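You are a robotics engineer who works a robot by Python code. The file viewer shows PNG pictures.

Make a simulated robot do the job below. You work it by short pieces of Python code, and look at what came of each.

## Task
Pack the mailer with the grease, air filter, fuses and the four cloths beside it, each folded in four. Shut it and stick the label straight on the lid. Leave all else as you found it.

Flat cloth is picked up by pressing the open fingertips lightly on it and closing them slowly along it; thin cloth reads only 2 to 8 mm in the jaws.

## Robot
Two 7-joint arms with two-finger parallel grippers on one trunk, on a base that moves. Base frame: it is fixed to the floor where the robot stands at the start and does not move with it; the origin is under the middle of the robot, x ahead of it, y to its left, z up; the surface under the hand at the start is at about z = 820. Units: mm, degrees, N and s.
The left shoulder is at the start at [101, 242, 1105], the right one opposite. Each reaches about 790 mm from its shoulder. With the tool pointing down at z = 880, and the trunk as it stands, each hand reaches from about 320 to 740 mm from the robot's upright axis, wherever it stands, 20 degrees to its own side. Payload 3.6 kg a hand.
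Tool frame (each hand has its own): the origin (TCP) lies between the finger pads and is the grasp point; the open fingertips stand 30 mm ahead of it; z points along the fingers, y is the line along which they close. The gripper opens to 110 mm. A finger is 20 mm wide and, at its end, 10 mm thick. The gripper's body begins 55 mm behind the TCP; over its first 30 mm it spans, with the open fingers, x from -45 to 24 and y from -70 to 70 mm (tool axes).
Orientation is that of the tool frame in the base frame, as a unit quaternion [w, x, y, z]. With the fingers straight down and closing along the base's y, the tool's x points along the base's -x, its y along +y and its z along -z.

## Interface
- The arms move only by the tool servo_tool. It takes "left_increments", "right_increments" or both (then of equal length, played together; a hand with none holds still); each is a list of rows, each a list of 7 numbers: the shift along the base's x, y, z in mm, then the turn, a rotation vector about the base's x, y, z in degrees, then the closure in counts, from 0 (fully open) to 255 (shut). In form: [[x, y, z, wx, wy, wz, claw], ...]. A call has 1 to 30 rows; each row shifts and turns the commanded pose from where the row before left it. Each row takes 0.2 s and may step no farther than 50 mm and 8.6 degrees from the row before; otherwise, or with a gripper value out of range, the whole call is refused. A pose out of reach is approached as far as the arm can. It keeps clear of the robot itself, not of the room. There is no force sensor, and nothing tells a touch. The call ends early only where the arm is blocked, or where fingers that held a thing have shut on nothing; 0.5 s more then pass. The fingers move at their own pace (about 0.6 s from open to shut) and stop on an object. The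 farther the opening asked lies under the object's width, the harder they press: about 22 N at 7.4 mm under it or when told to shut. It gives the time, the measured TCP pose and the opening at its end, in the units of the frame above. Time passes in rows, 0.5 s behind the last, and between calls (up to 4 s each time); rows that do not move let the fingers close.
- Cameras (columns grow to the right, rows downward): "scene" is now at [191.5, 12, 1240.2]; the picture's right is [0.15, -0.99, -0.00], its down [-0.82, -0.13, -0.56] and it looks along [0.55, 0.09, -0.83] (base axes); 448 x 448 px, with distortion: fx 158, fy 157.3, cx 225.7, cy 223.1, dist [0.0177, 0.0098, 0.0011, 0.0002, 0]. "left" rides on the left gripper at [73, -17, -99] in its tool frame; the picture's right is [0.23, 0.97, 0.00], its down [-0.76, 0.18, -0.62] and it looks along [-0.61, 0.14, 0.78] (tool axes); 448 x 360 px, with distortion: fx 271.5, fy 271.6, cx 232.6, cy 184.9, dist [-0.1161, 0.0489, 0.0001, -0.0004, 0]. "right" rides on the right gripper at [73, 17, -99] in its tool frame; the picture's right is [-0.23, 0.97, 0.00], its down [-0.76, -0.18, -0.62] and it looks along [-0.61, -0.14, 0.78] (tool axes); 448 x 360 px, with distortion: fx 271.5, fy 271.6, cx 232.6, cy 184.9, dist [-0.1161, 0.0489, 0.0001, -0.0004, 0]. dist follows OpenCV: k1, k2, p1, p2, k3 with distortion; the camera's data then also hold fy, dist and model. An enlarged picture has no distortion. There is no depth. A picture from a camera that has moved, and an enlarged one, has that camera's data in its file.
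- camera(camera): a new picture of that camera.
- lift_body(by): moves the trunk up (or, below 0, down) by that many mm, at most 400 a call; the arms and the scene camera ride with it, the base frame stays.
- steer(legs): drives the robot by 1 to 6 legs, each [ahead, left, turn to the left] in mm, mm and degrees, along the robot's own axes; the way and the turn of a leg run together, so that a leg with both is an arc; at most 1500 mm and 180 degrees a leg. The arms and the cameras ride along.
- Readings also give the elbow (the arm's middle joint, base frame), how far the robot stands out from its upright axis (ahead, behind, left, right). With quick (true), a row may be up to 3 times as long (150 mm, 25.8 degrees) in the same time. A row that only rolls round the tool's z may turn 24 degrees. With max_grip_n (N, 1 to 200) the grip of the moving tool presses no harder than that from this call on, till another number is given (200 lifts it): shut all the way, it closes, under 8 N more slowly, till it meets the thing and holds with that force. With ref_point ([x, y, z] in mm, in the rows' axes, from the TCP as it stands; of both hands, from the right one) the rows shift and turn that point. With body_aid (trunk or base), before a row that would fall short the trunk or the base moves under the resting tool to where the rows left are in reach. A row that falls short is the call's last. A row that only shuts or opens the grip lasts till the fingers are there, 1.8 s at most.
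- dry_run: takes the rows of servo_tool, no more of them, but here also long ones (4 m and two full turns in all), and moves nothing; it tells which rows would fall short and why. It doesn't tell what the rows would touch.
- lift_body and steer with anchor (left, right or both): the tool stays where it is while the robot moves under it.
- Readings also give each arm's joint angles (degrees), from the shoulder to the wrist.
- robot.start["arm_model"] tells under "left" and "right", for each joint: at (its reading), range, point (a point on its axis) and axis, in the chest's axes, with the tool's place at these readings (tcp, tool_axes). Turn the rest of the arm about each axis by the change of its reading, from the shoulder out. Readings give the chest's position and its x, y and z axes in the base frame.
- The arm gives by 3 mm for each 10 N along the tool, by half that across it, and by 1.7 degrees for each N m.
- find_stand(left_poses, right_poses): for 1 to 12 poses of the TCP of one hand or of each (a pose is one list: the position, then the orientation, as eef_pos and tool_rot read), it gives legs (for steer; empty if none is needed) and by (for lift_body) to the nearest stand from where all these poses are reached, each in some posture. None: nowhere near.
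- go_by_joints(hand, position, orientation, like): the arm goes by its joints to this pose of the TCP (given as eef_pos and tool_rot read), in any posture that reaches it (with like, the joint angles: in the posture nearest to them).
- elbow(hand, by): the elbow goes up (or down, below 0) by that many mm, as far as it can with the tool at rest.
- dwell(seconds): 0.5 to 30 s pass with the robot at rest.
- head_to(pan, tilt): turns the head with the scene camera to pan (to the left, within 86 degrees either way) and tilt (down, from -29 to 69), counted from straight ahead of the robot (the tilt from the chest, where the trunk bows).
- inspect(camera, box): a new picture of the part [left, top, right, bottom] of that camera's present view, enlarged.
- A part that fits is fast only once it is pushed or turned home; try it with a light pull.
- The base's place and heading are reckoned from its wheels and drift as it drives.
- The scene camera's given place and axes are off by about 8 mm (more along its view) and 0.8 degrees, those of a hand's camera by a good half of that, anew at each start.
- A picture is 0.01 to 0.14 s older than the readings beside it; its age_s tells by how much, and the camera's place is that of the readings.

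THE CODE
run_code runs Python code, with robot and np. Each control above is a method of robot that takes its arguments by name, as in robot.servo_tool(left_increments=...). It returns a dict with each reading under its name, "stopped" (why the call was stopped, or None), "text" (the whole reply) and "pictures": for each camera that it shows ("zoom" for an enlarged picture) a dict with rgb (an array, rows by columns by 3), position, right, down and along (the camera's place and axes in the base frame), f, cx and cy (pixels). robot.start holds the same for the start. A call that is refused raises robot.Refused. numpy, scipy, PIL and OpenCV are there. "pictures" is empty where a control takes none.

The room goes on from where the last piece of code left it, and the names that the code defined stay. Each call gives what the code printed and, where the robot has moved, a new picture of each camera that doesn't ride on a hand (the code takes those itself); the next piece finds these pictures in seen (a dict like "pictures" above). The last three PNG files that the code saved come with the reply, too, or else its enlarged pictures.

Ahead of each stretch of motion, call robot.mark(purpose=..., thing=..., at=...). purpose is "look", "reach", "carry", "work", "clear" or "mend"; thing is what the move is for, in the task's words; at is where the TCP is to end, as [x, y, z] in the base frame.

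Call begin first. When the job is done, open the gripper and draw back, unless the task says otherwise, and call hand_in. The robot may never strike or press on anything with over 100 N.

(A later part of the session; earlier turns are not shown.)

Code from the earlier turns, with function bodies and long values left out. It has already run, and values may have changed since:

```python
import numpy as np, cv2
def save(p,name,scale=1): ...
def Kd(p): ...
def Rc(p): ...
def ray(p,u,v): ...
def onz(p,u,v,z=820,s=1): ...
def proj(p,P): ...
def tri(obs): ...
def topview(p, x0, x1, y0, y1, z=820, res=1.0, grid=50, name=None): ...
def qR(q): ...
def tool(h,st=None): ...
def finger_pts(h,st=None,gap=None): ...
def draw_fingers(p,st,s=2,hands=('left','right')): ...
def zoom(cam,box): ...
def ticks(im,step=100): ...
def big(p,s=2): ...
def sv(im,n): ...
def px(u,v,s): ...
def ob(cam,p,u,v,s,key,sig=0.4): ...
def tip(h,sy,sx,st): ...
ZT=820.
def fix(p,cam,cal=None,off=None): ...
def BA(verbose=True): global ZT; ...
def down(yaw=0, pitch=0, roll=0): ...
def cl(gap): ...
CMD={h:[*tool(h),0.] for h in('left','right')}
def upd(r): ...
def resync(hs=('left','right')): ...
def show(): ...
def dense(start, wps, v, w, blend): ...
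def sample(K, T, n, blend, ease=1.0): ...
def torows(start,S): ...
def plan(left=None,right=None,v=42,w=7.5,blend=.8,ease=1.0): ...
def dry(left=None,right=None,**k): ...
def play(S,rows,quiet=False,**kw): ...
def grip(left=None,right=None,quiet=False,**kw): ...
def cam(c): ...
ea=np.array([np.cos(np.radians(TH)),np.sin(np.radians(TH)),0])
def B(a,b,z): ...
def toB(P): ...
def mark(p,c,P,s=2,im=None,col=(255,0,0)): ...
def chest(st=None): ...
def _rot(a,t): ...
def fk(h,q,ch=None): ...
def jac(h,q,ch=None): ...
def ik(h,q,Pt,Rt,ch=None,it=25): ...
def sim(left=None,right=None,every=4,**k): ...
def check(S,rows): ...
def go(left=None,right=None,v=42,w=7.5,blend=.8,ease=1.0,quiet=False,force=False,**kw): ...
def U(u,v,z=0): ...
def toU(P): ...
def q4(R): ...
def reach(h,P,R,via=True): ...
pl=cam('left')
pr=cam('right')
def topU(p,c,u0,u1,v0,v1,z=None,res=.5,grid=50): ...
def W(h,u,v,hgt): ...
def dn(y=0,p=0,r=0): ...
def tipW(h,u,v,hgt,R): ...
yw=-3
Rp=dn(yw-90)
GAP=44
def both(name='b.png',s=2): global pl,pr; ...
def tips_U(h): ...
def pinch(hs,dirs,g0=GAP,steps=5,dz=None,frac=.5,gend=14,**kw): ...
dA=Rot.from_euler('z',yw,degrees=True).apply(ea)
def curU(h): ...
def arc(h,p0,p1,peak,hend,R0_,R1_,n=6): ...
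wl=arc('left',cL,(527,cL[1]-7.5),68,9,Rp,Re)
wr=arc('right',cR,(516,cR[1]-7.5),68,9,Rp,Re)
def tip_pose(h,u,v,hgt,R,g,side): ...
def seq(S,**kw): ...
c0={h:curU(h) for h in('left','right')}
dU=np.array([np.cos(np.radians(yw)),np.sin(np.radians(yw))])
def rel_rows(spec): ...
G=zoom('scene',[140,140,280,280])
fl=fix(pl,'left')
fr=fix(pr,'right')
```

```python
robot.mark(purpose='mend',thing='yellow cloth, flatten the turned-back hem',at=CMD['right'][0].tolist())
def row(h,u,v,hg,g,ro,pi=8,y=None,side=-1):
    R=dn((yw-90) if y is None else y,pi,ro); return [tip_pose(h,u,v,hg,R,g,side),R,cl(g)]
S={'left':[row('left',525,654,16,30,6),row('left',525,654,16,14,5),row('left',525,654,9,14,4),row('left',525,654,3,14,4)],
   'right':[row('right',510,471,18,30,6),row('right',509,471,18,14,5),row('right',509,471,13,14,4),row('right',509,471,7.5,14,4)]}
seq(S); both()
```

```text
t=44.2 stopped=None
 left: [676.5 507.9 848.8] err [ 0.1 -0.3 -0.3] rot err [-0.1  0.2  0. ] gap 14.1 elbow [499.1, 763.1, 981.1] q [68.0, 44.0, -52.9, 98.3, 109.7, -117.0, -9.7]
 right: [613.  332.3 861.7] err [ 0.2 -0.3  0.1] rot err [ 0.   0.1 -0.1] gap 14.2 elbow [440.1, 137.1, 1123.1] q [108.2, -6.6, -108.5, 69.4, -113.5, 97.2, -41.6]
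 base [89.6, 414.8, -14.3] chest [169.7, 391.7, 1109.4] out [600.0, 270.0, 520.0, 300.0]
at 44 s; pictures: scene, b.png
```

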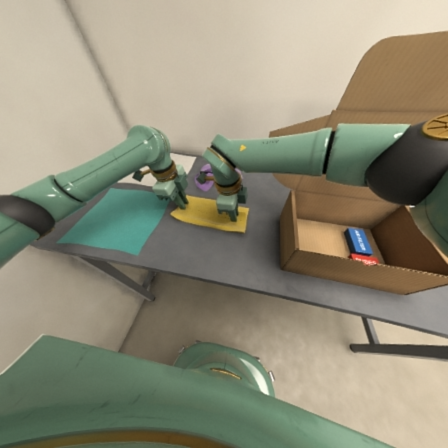

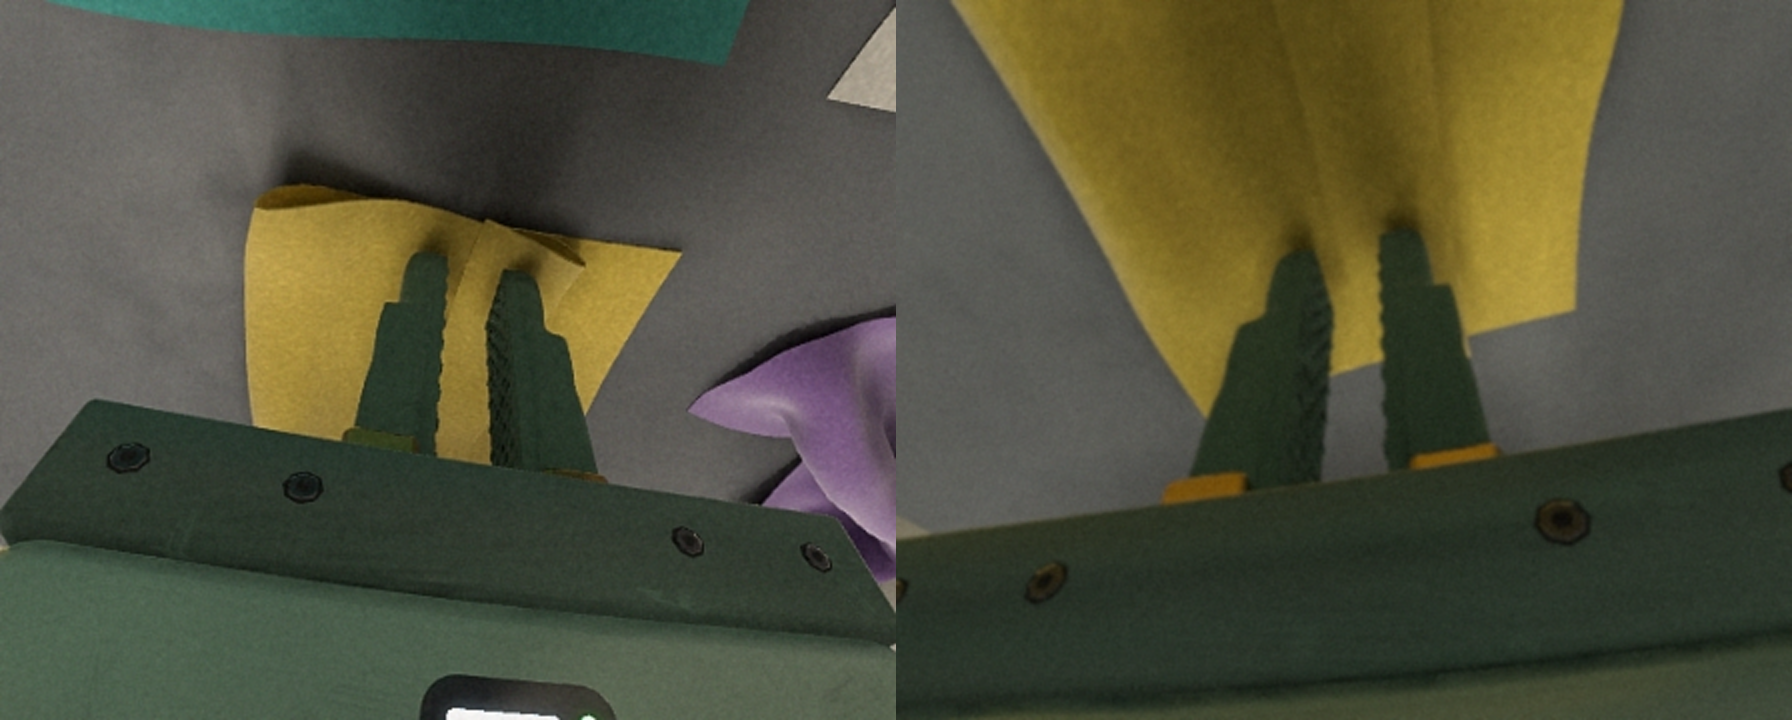

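```python
S={'left':[row('left',525,654,0,14,3)],'right':[row('right',509,471,3,14,3)]}
seq(S)
```

```text
t=44.7 stopped=None
 left: [676.4 507.9 847.4] err [-0.5 -0.1  1.4] rot err [0.1 0.1 0.1] gap 13.9 elbow [500.0, 761.1, 982.0] q [68.4, 43.7, -53.5, 97.5, 110.5, -117.7, -9.4]
 right: [613.3 331.9 857.1] err [ 0.  -0.6  0.1] rot err [ 0.3 -0.2 -0.2] gap 14.2 elbow [440.2, 137.9, 1118.9] q [107.4, -6.6, -108.5, 68.4, -113.0, 97.0, -42.5]
 base [89.7, 414.8, -14.3] chest [169.5, 391.5, 1109.4] out [600.0, 270.0, 520.0, 300.0]
at 45 s; pictures: scene
```

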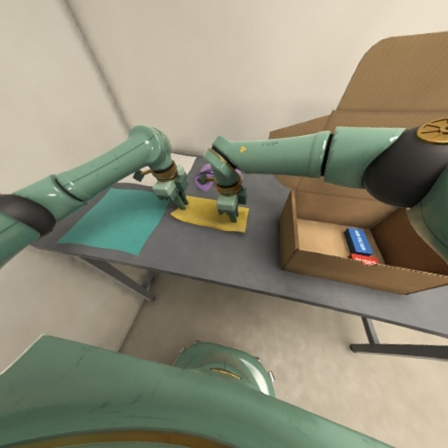

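```python
S={'left':[row('left',525,654,0,g,ro) for g,ro in[(14,2.5),(14,2),(24,1.4),(34,1),(44,.8),(54,.6),(62,.5)]],
   'right':[row('right',509,471,-.3,g,ro) for g,ro in[(14,2.5),(14,2),(24,1.4),(34,1),(44,.8),(54,.6),(62,.5)]]}
seq(S); both()
G=zoom('scene',[140,140,280,280]); sv(big(G),'a.png')
```

```text
t=47.2 stopped=None
 left: [701.2 501.3 846.5] err [0.1 0.7 0.5] rot err [-0.1  0.1  0. ] gap 62.4 elbow [514.0, 736.0, 985.9] q [71.7, 39.1, -54.4, 87.5, 112.3, -120.0, -12.7]
 right: [636.7 325.4 856.2] err [-0.8  0.4  2.5] rot err [ 0.1  0.4 -0.2] gap 62.2 elbow [441.1, 156.1, 1111.1] q [106.0, -10.1, -109.5, 56.2, -109.8, 99.3, -53.0]
 base [89.6, 414.8, -14.3] chest [169.0, 391.6, 1109.3] out [630.0, 270.0, 500.0, 300.0]
at 47 s; pictures: scene, b.png, a.png
```

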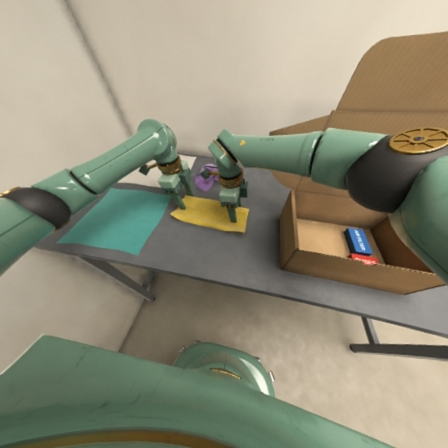

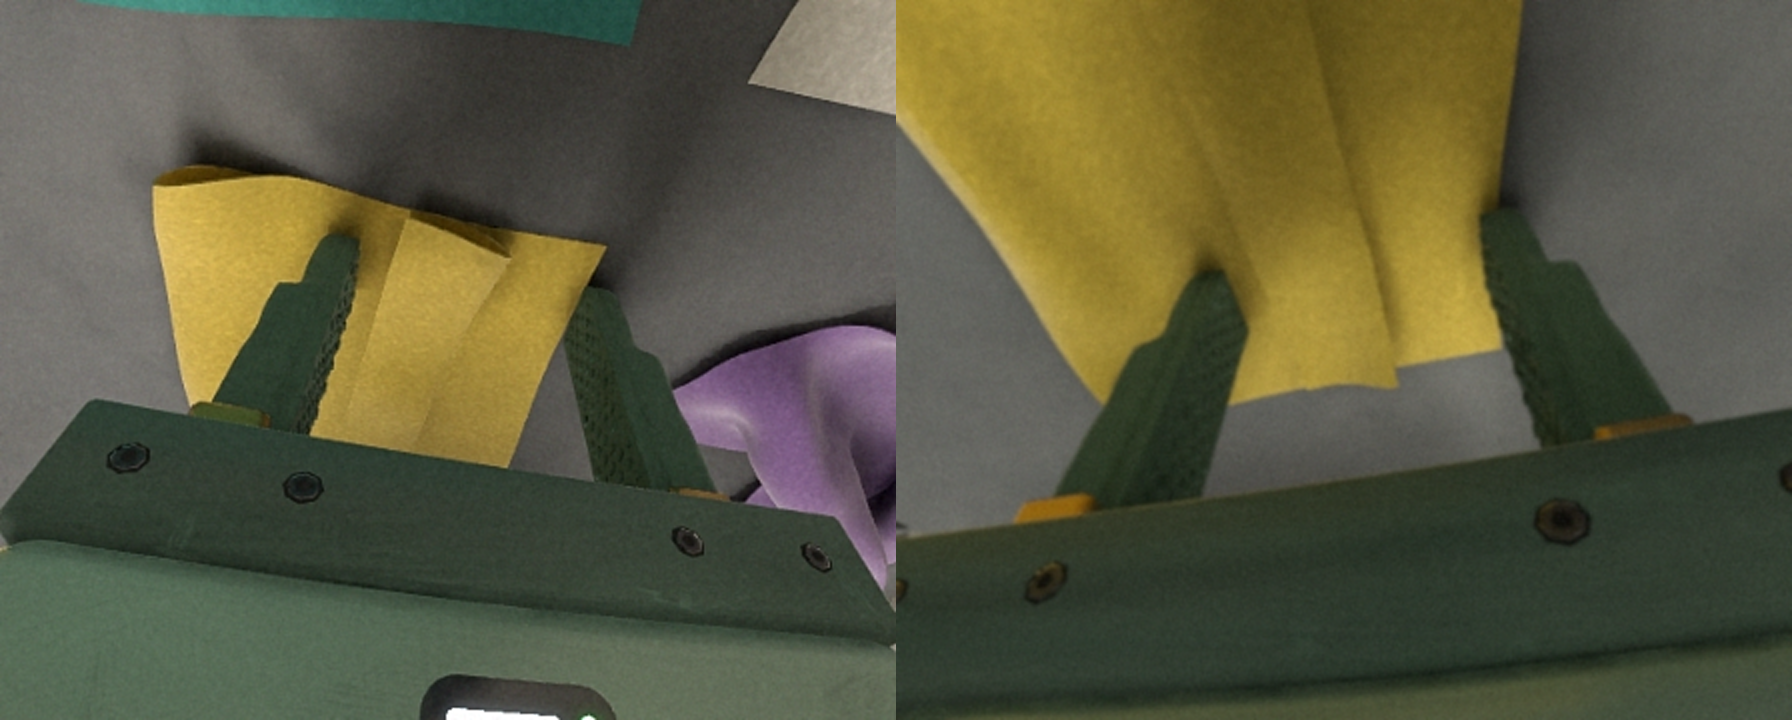

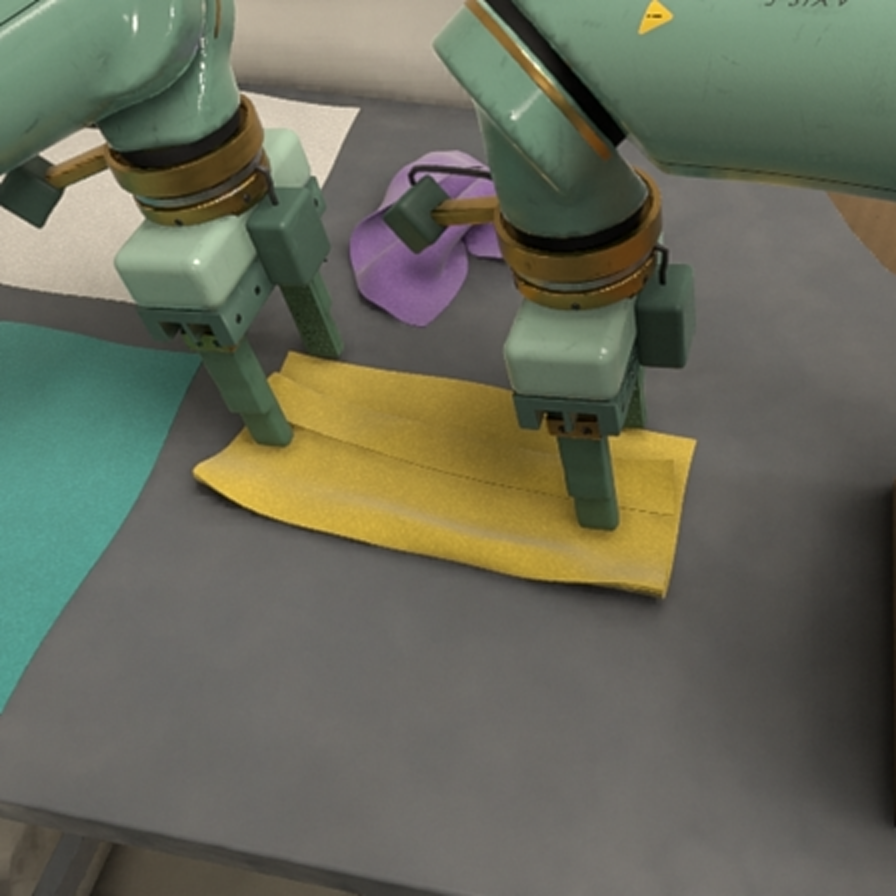

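```python
Z1=zoom('left',[60,60,200,172]); Z2=zoom('left',[180,75,320,187]); sv(np.hstack([big(Z1),big(Z2)]),'a.png')
Z3=zoom('scene',[165,190,215,240]); Z4=zoom('scene',[215,195,260,240]); sv(np.hstack([big(Z3),big(Z4)]),'b.png')
Z5=zoom('left',[330,140,448,234]); sv(big(Z5),'c.png')
```

```text
at 47 s; pictures: a.png, b.png, c.png
```

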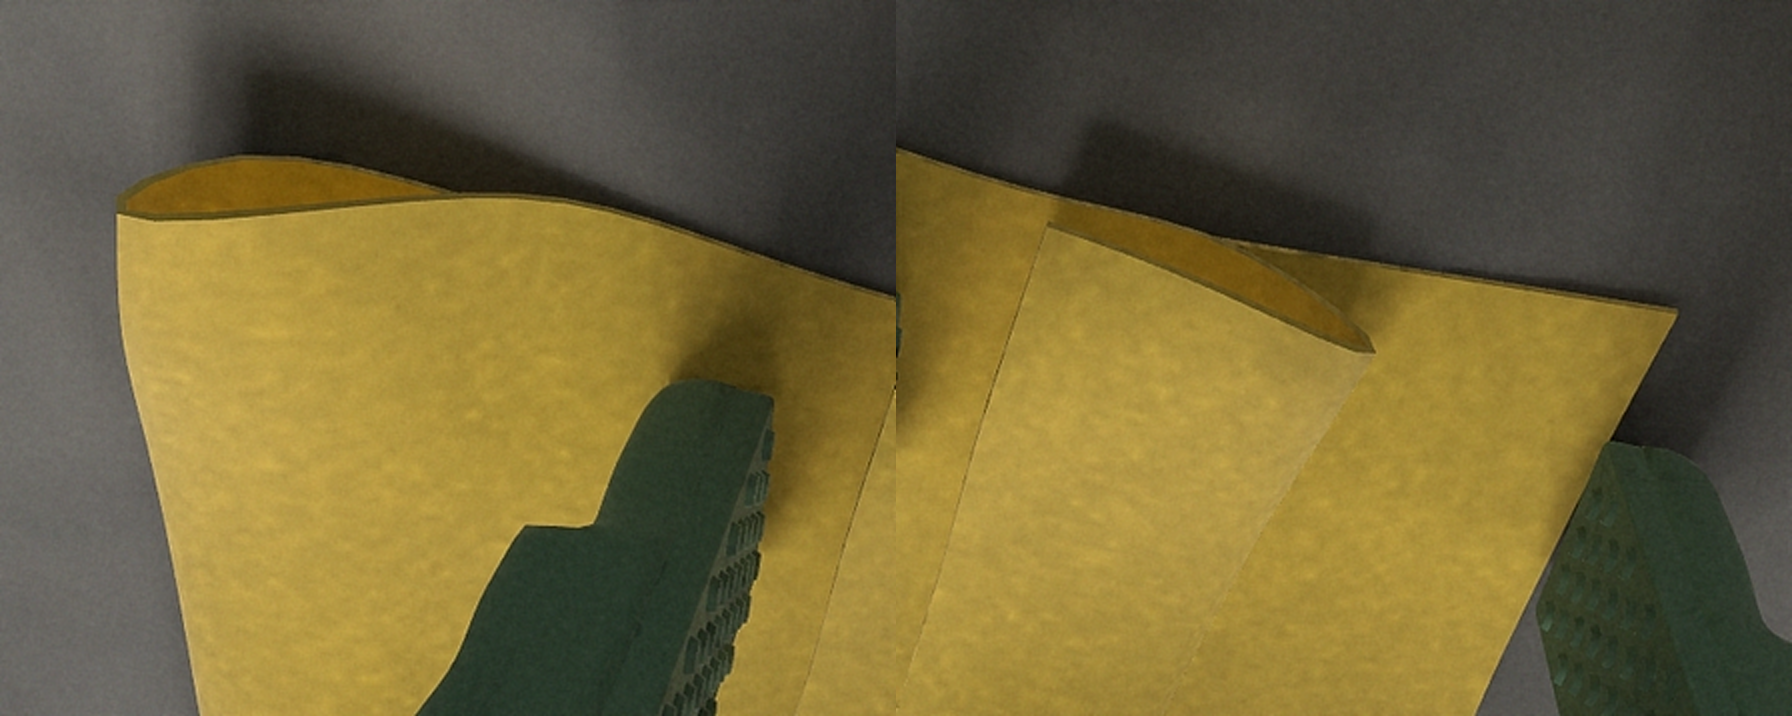

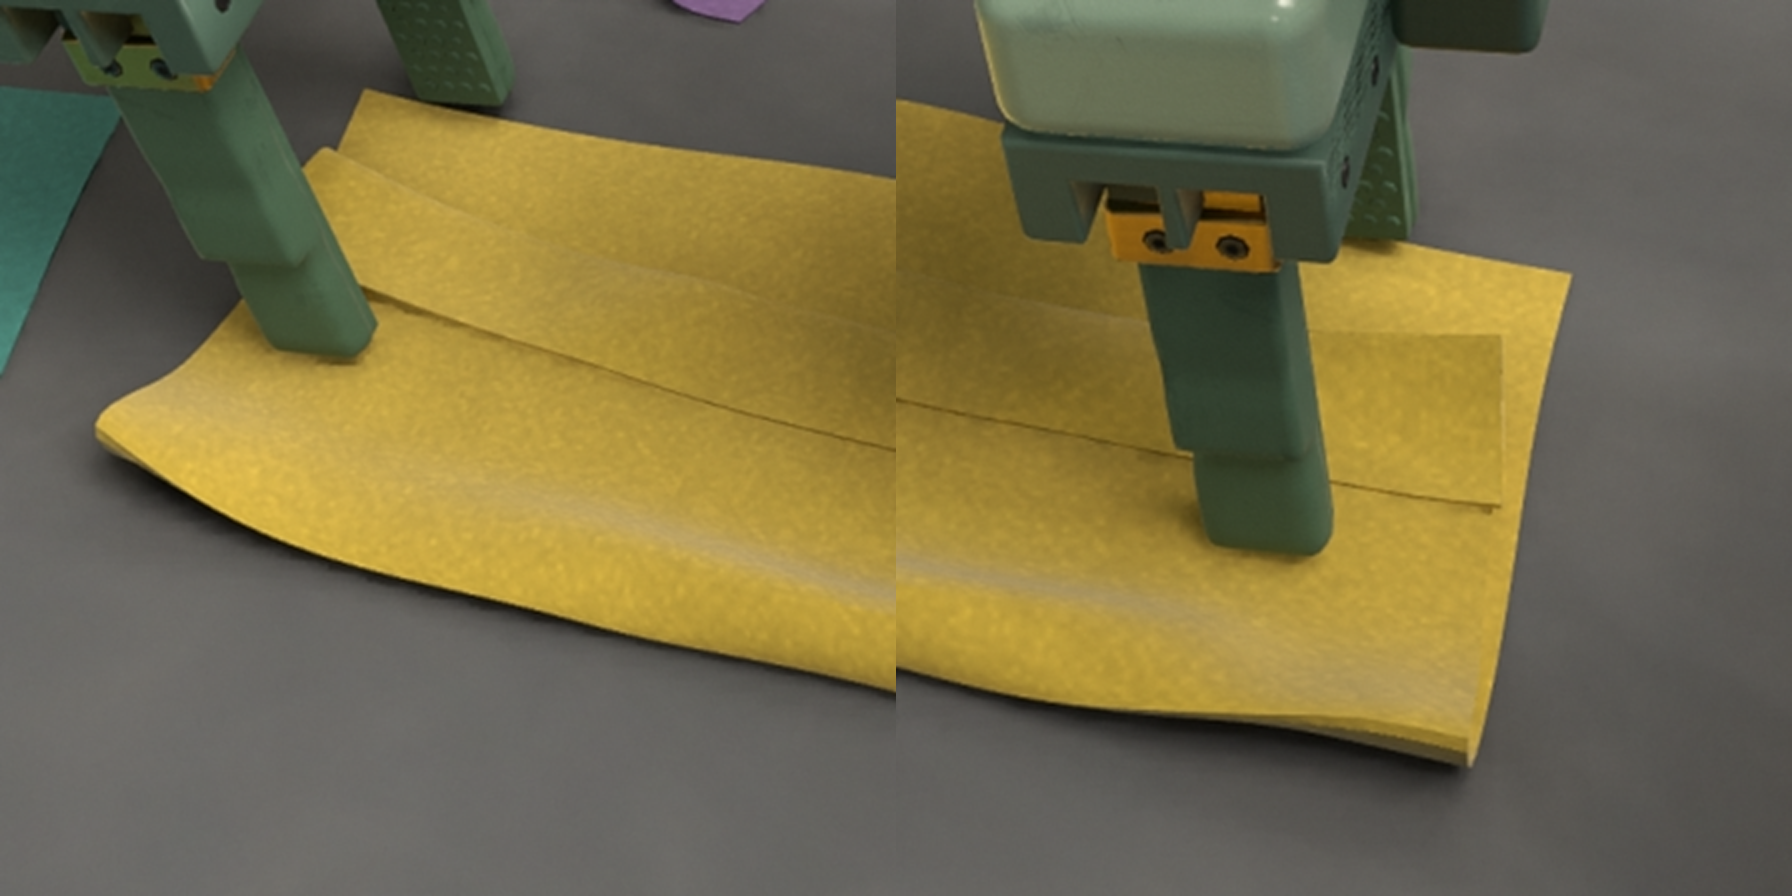

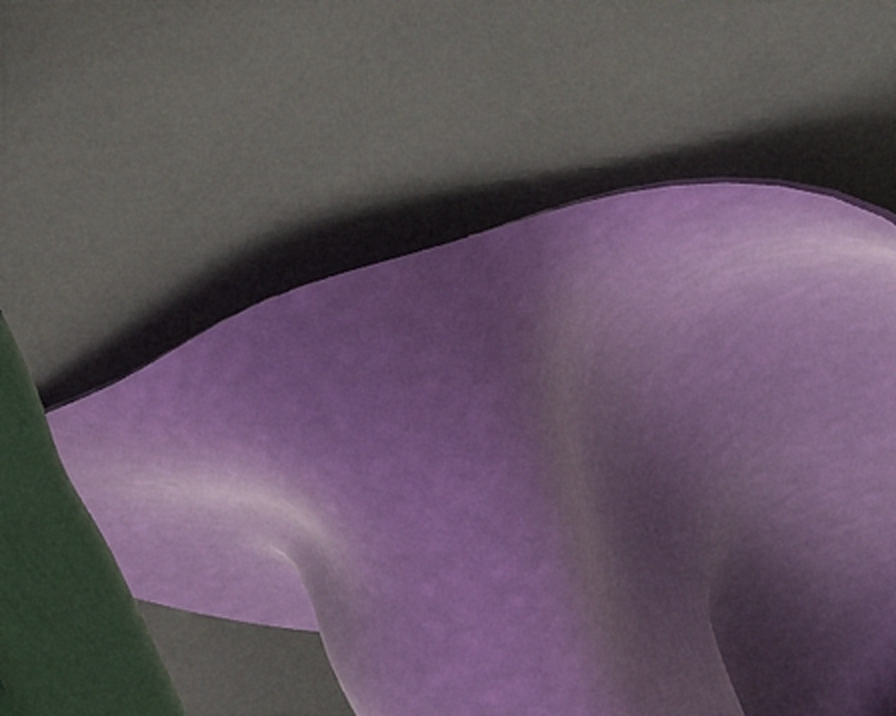

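```python
for n,a,b in[('fold',(Z1,118,205),(97,430)),('hemtip',(Z2,1375-896,351),(328,148)),('corner',(Z2,1677-896,310),(365,90))]:
    X,e=tri([(fix(a[0],'left'),a[1],a[2],2),(fix(Z3,'scene'),*b,2)]); print(n,toU(X),e)
print(toU(onz(fix(Z3,'scene'),365,90,ZT+1.5,2)),toU(onz(fix(Z4,'scene'),1572-896,275,ZT+1.5,2)))
for z in(3,10,20): print(z,[toU(onz(fix(Z4,'scene'),u-896,v,ZT+z,2)).round(0).tolist() for u,v in[(1502,336),(1502,507),(1470,735),(1470,767)]])
```

```text
fold [481.1 681.7 833.8] [1.3, 1.3]
hemtip [565.6 670.9 827.4] [2.3, 2.3]
corner [591.3 674.4 819.4] [2.5, 2.5]
[593.5 673.5 820.4] [572.8 428.3 820.4]
3 [[554.0, 439.0, 822.0], [516.0, 433.0, 822.0], [470.0, 432.0, 822.0], [464.0, 431.0, 822.0]]
10 [[548.0, 438.0, 829.0], [511.0, 433.0, 829.0], [465.0, 432.0, 829.0], [459.0, 431.0, 829.0]]
20 [[539.0, 438.0, 839.0], [503.0, 433.0, 839.0], [458.0, 432.0, 839.0], [452.0, 431.0, 839.0]]
at 47 s; pictures: none, as the robot has not moved
```

```python
robot.mark(purpose='mend',thing='yellow cloth, lift it by the fold so the hem drops',at=W('right',490,478,0).tolist())
pL=(500,650); pR=(490,478)
cL,cR=curU('left'),curU('right')
go(left=[(tipW('left',cL[0]-4,cL[1],24,dn(yw-90,6)),dn(yw-90,6),cl(56)),(W('left',*pL,30),Rp,cl(GAP)),(W('left',*pL,10),Rp,None),(W('left',*pL,-2.2),Rp,None,8)],
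   right=[(tipW('right',cR[0]-4,cR[1],24,dn(yw-90,6)),dn(yw-90,6),cl(56)),(W('right',*pR,30),Rp,cl(GAP)),(W('right',*pR,10),Rp,None),(W('right',*pR,-2),Rp,None,8)],v=25)
both()
```

```text
t=48.9 stopped=None
 left: [645.2 508.1 845.7] err [-0.1  0.2  1.9] rot err [-0.1 -0.1  0. ] gap 43.6 elbow [506.0, 759.0, 993.1] q [72.1, 43.9, -61.2, 103.3, 114.0, -125.2, 3.2]
 right: [590.4 341.7 855.7] err [0.2 0.1 3.7] rot err [ 0.1 -0.1 -0.2] gap 44.5 elbow [437.0, 103.9, 1110.2] q [105.2, -0.5, -104.1, 78.0, -112.0, 91.3, -36.6]
 base [89.6, 414.8, -14.3] chest [168.7, 391.5, 1109.4] out [570.0, 270.0, 520.0, 300.0]
at 49 s; pictures: scene, b.png
```

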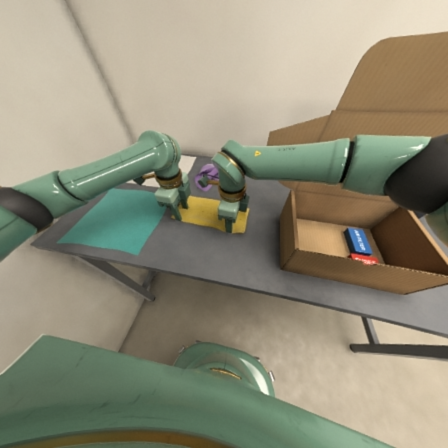

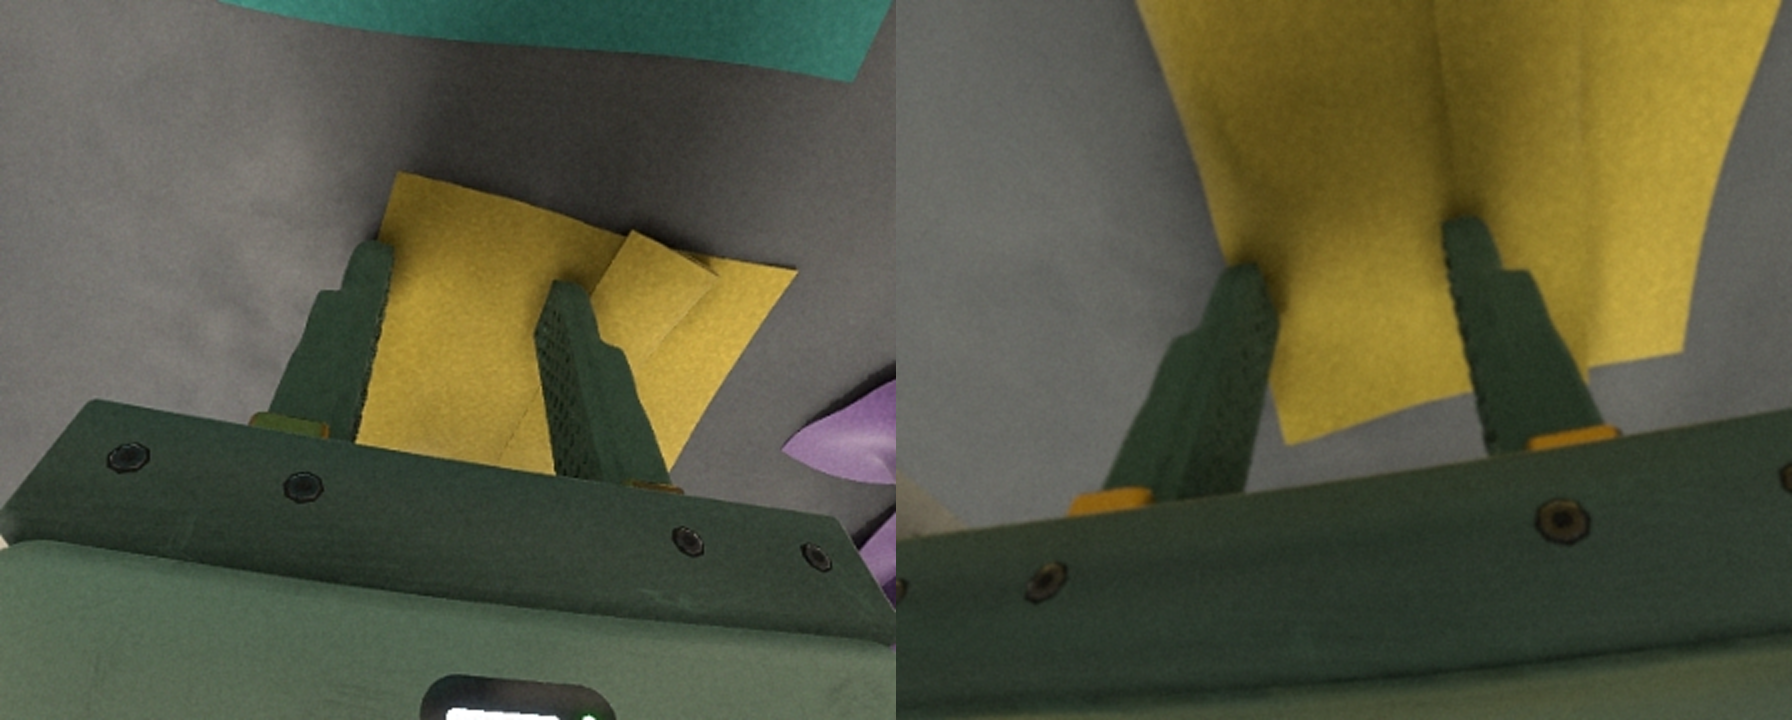

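```python
r=pinch(('left','right'),dict(left=dA,right=dA),dz=dict(left=0,right=1.))
both()
G=zoom('scene',[150,160,270,280]); sv(big(G),'a.png')
```

```text
t=50.5 stopped=None
 left: [664.4 501.7 845.7] err [-0.4 -0.2  1.9] rot err [-0.1 -0.1  0.2] gap 2.9 elbow [513.0, 745.0, 993.1] q [73.4, 41.2, -61.0, 97.9, 113.2, -125.5, 0.7]
 right: [609.3 335.5 855.9] err [-0.4  0.   2.9] rot err [ 0.3 -0.2 -0.3] gap 1.9 elbow [438.0, 110.0, 1107.8] q [105.0, -1.5, -104.3, 72.6, -110.8, 91.4, -41.1]
 base [89.6, 414.8, -14.3] chest [168.7, 391.4, 1109.1] out [590.0, 270.0, 500.0, 300.0]
at 51 s; pictures: scene, b.png, a.png
```

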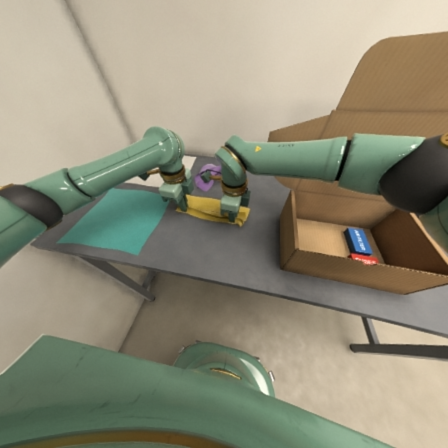

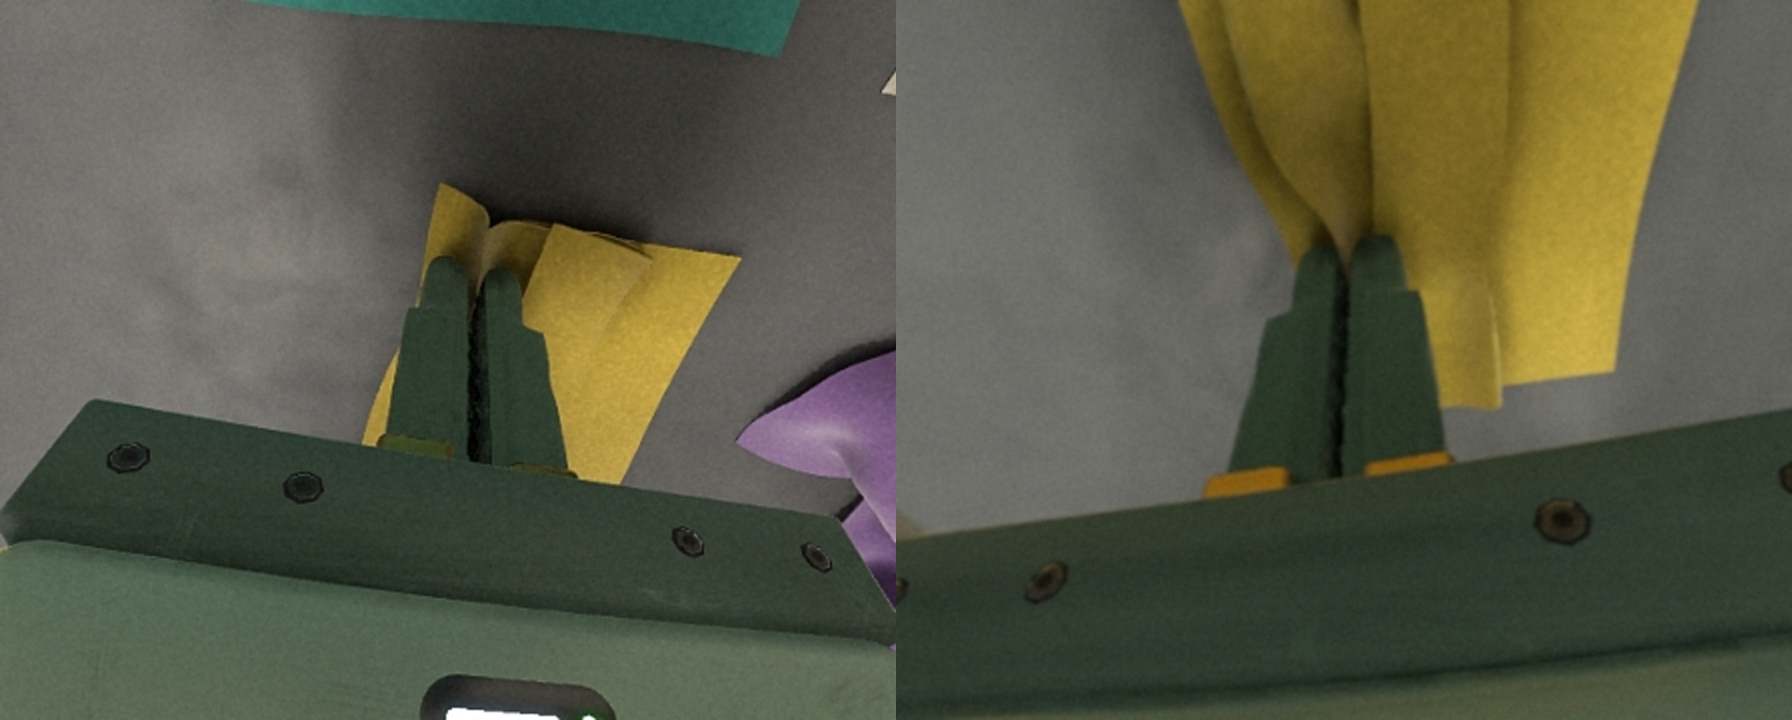

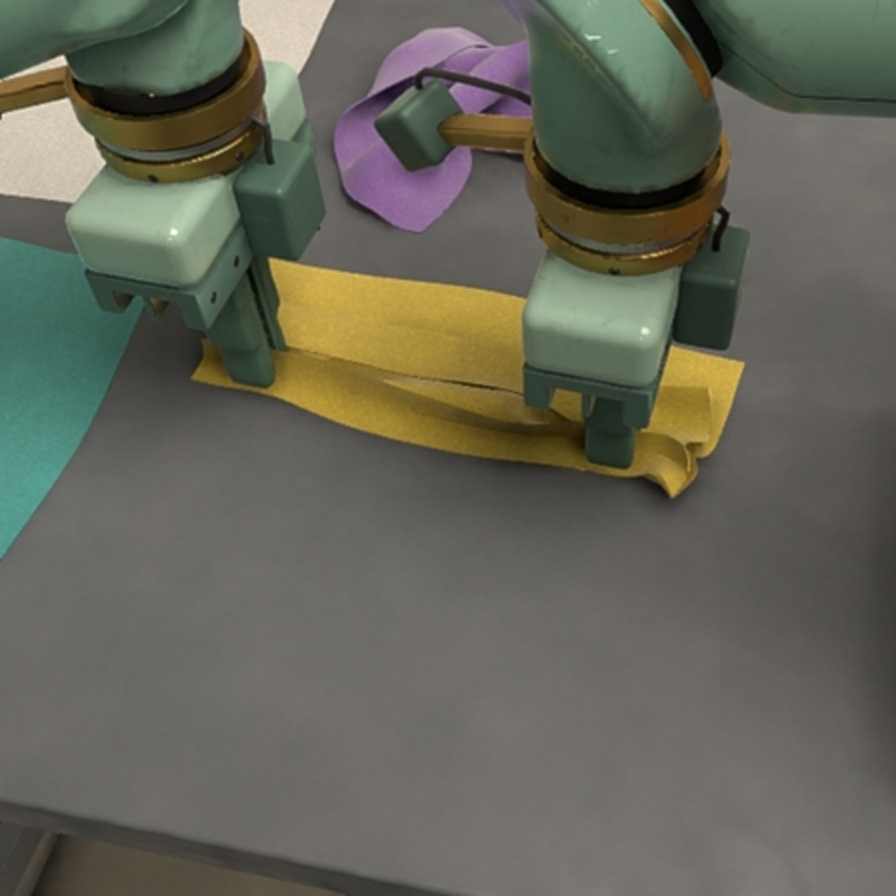

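```python
cL,cR=curU('left'),curU('right'); print(cL,cR)
go(left=[(W('left',cL[0]+2,cL[1],30),None,None),(W('left',cL[0]-2,cL[1],118),None,None)],right=[(W('right',cR[0]+2,cR[1],30),None,None),(W('right',cR[0]-2,cR[1],118),None,None)],v=28)
both()
G=zoom('scene',[140,120,280,260]); sv(big(G),'a.png')
```

```text
[520.5 648.9  -2.2] [510.5 476.9  -1. ]
t=52.2 stopped=None
 left: [663.2 502.5 964.3] err [0.3 0.2 0.3] rot err [-0.1 -0.1  0.3] gap 2.9 elbow [532.9, 749.0, 1073.0] q [93.0, 43.4, -66.8, 99.4, 136.3, -136.1, 12.5]
 right: [608.  335.4 972.3] err [ 0.2 -0.6  0.3] rot err [ 0.2 -0.   0. ] gap 1.9 elbow [428.1, 108.0, 1179.8] q [118.1, -0.6, -100.1, 73.3, -104.3, 102.0, -47.2]
 base [89.6, 414.8, -14.3] chest [170.0, 391.6, 1109.0] out [590.0, 270.0, 510.0, 300.0]
at 53 s; pictures: scene, b.png, a.png
```

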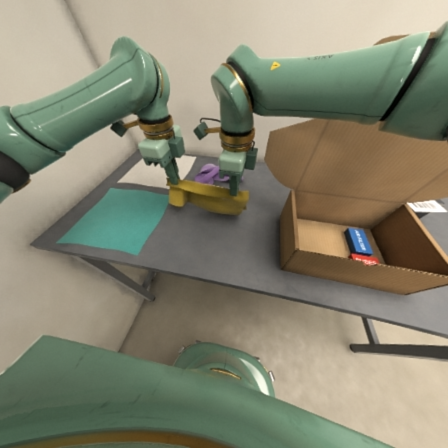

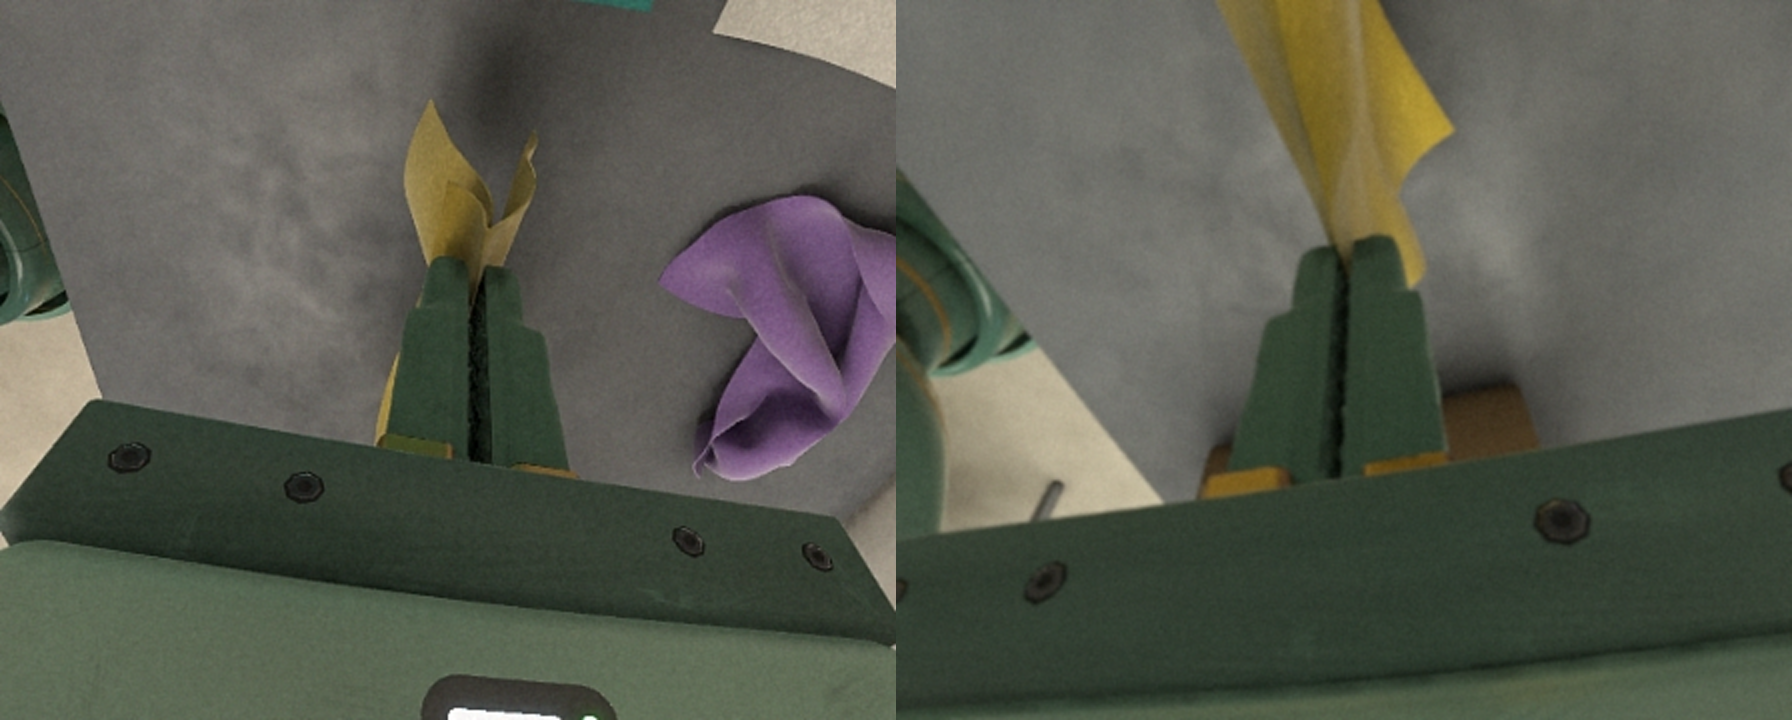

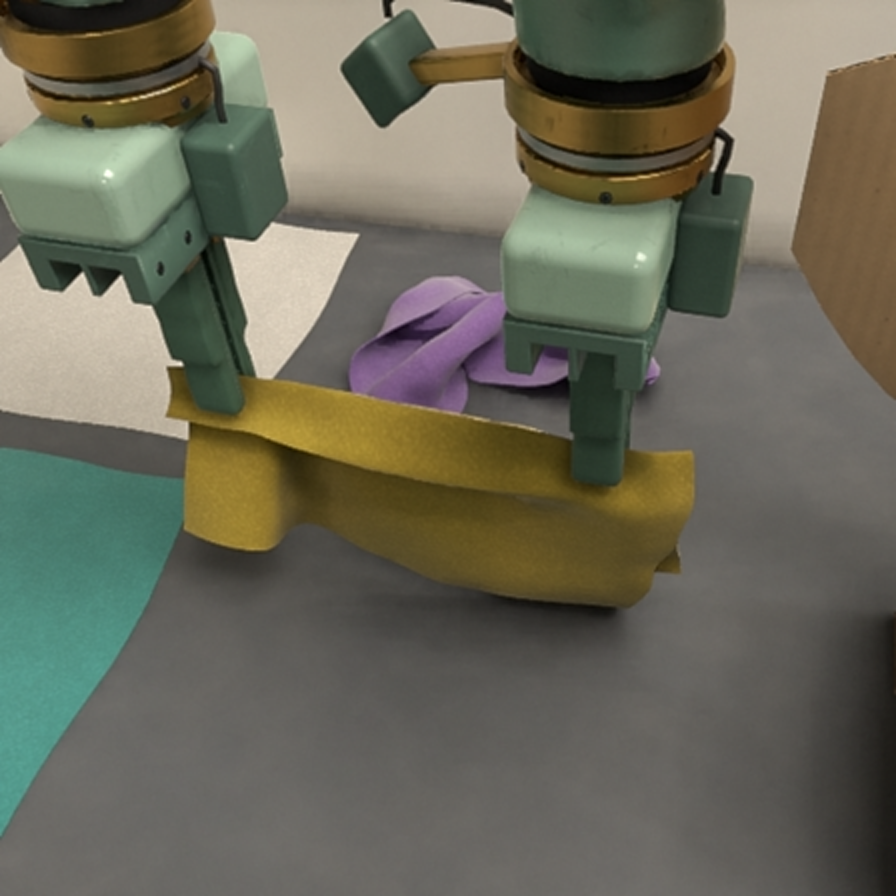

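```python
cL,cR=curU('left'),curU('right')
def lay(h,c,du,hend):
    return [(W(h,c[0]+du*.22,c[1]+1,c[2]*.86),None,None),(W(h,c[0]+du*.62,c[1]+3,c[2]*.42),None,None),(W(h,c[0]+du*.95,c[1]+5,12),None,None),(W(h,c[0]+du,c[1]+6,hend),None,None,10)]
go(left=lay('left',cL,-112,-1.5),right=lay('right',cR,-112,-.5),v=22)
both()
G=zoom('scene',[140,170,280,310]); sv(big(G),'a.png')
```

```text
t=55.4 stopped=None
 left: [556.9 535.1 847.5] err [ 1.1 -0.5  3. ] rot err [-0.3 -0.5  0.1] gap 2.9 elbow [475.0, 812.2, 1003.1] q [68.8, 55.4, -63.6, 126.1, 114.5, -121.6, 14.1]
 right: [501.3 369.  855.7] err [ 0.6 -0.3  2.2] rot err [ 0.   0.  -0.2] gap 1.9 elbow [436.1, 95.0, 1111.0] q [105.5, 1.3, -102.9, 98.6, -116.8, 91.9, -17.4]
 base [89.7, 414.8, -14.3] chest [169.2, 391.3, 1108.4] out [480.0, 270.0, 550.0, 300.0]
at 55 s; pictures: scene, b.png, a.png
```

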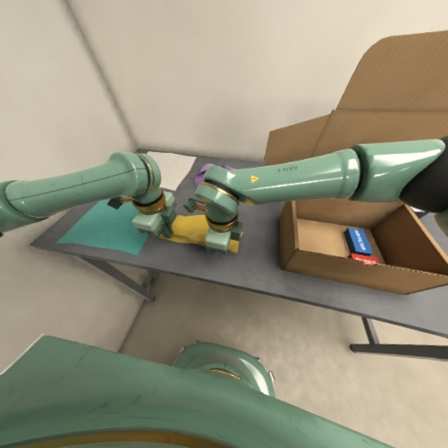

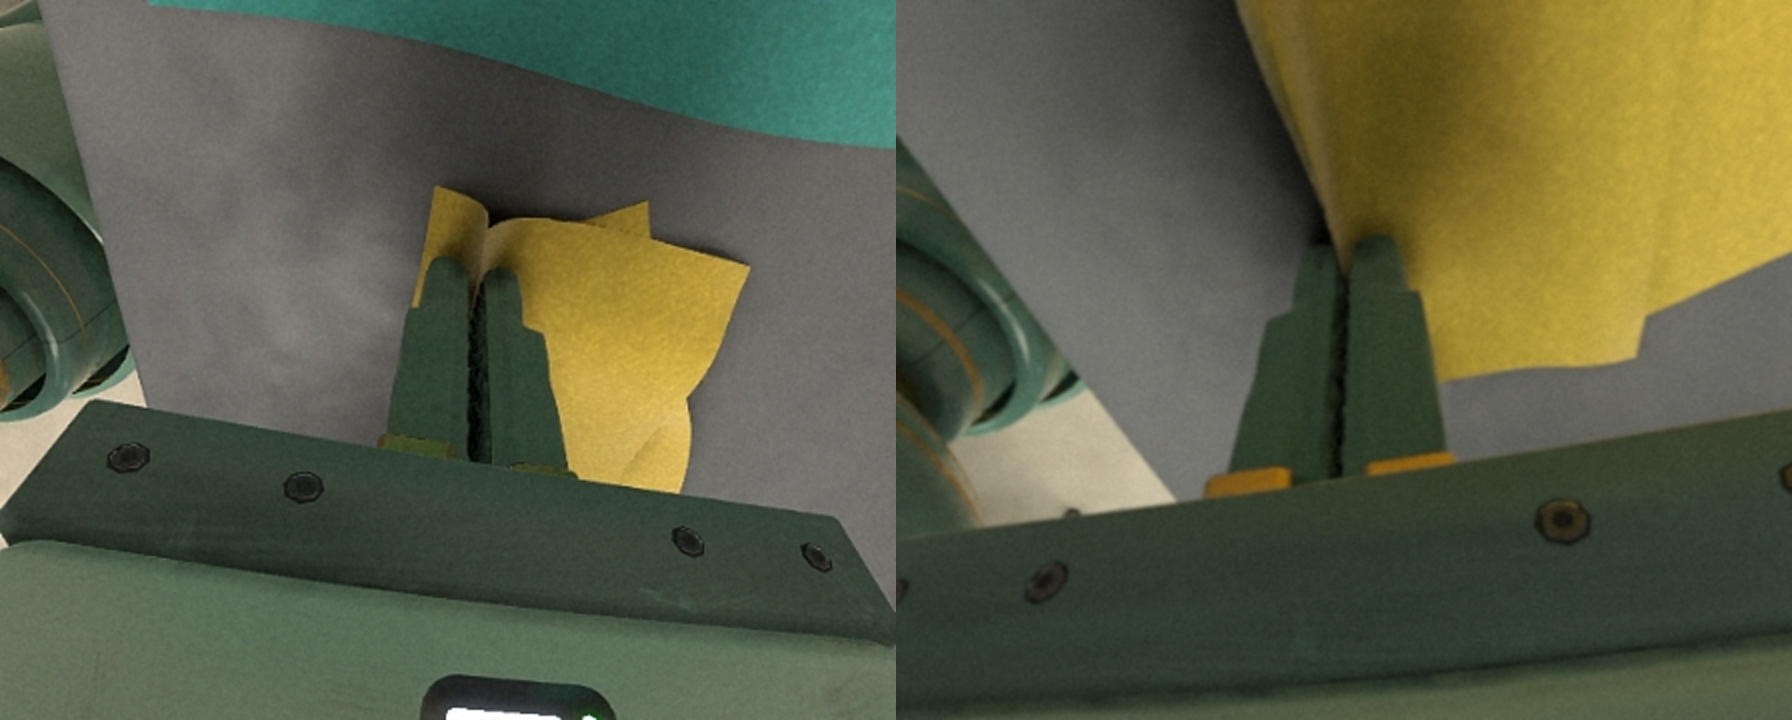

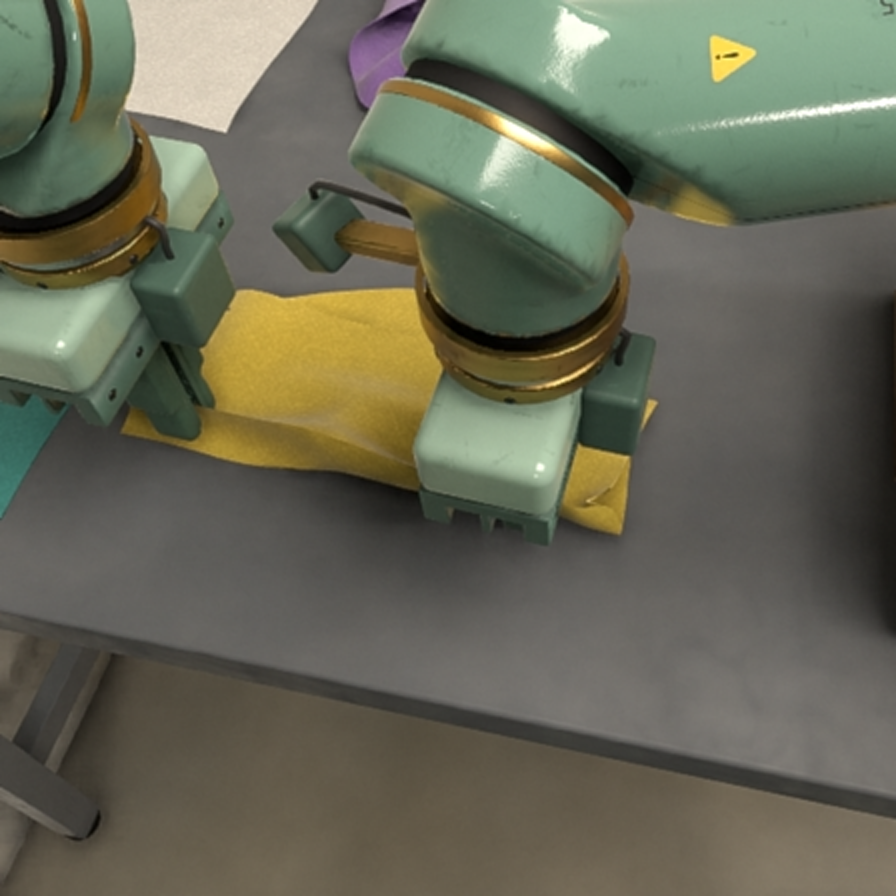

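```python
cL,cR=curU('left'),curU('right'); print(cL,cR)
gs=[14,24,34,44,54,60]
S={'left':[row('left',cL[0]+1.5,cL[1],-1.2,g,0,0,y=yw-90+i*1.5,side=1) for i,g in enumerate(gs)],
   'right':[]}
for i,(g,ro) in enumerate(zip(gs,[-3,-2.5,-2,-1.5,-1.2,-1])):
    S['right'].append(row('right',cR[0]+1+(g-2),cR[1]+i*2,-.3,g,ro,0,y=yw-90+i*1.5,side=1))
seq(S); both()
G=zoom('scene',[140,170,280,310]); sv(big(G),'a.png')
```

```text
[406.5 654.9  -1.5] [396.5 482.9  -0.5]
t=56.9 stopped=None
 left: [528.6 540.7 847.6] err [0.9 0.4 2.8] rot err [-0.2 -0.6 -0.3] gap 60.6 elbow [468.1, 823.0, 1007.9] q [68.8, 58.2, -65.6, 132.4, 113.7, -120.0, 24.7]
 right: [531.3 368.7 855.9] err [ 0.  -0.8  1.7] rot err [ 0.1 -0.  -0.1] gap 59.5 elbow [437.2, 103.1, 1113.0] q [106.0, -0.3, -103.6, 90.7, -113.3, 91.0, -31.6]
 base [89.7, 414.8, -14.3] chest [169.3, 391.5, 1108.2] out [500.0, 270.0, 560.0, 300.0]
at 57 s; pictures: scene, b.png, a.png
```

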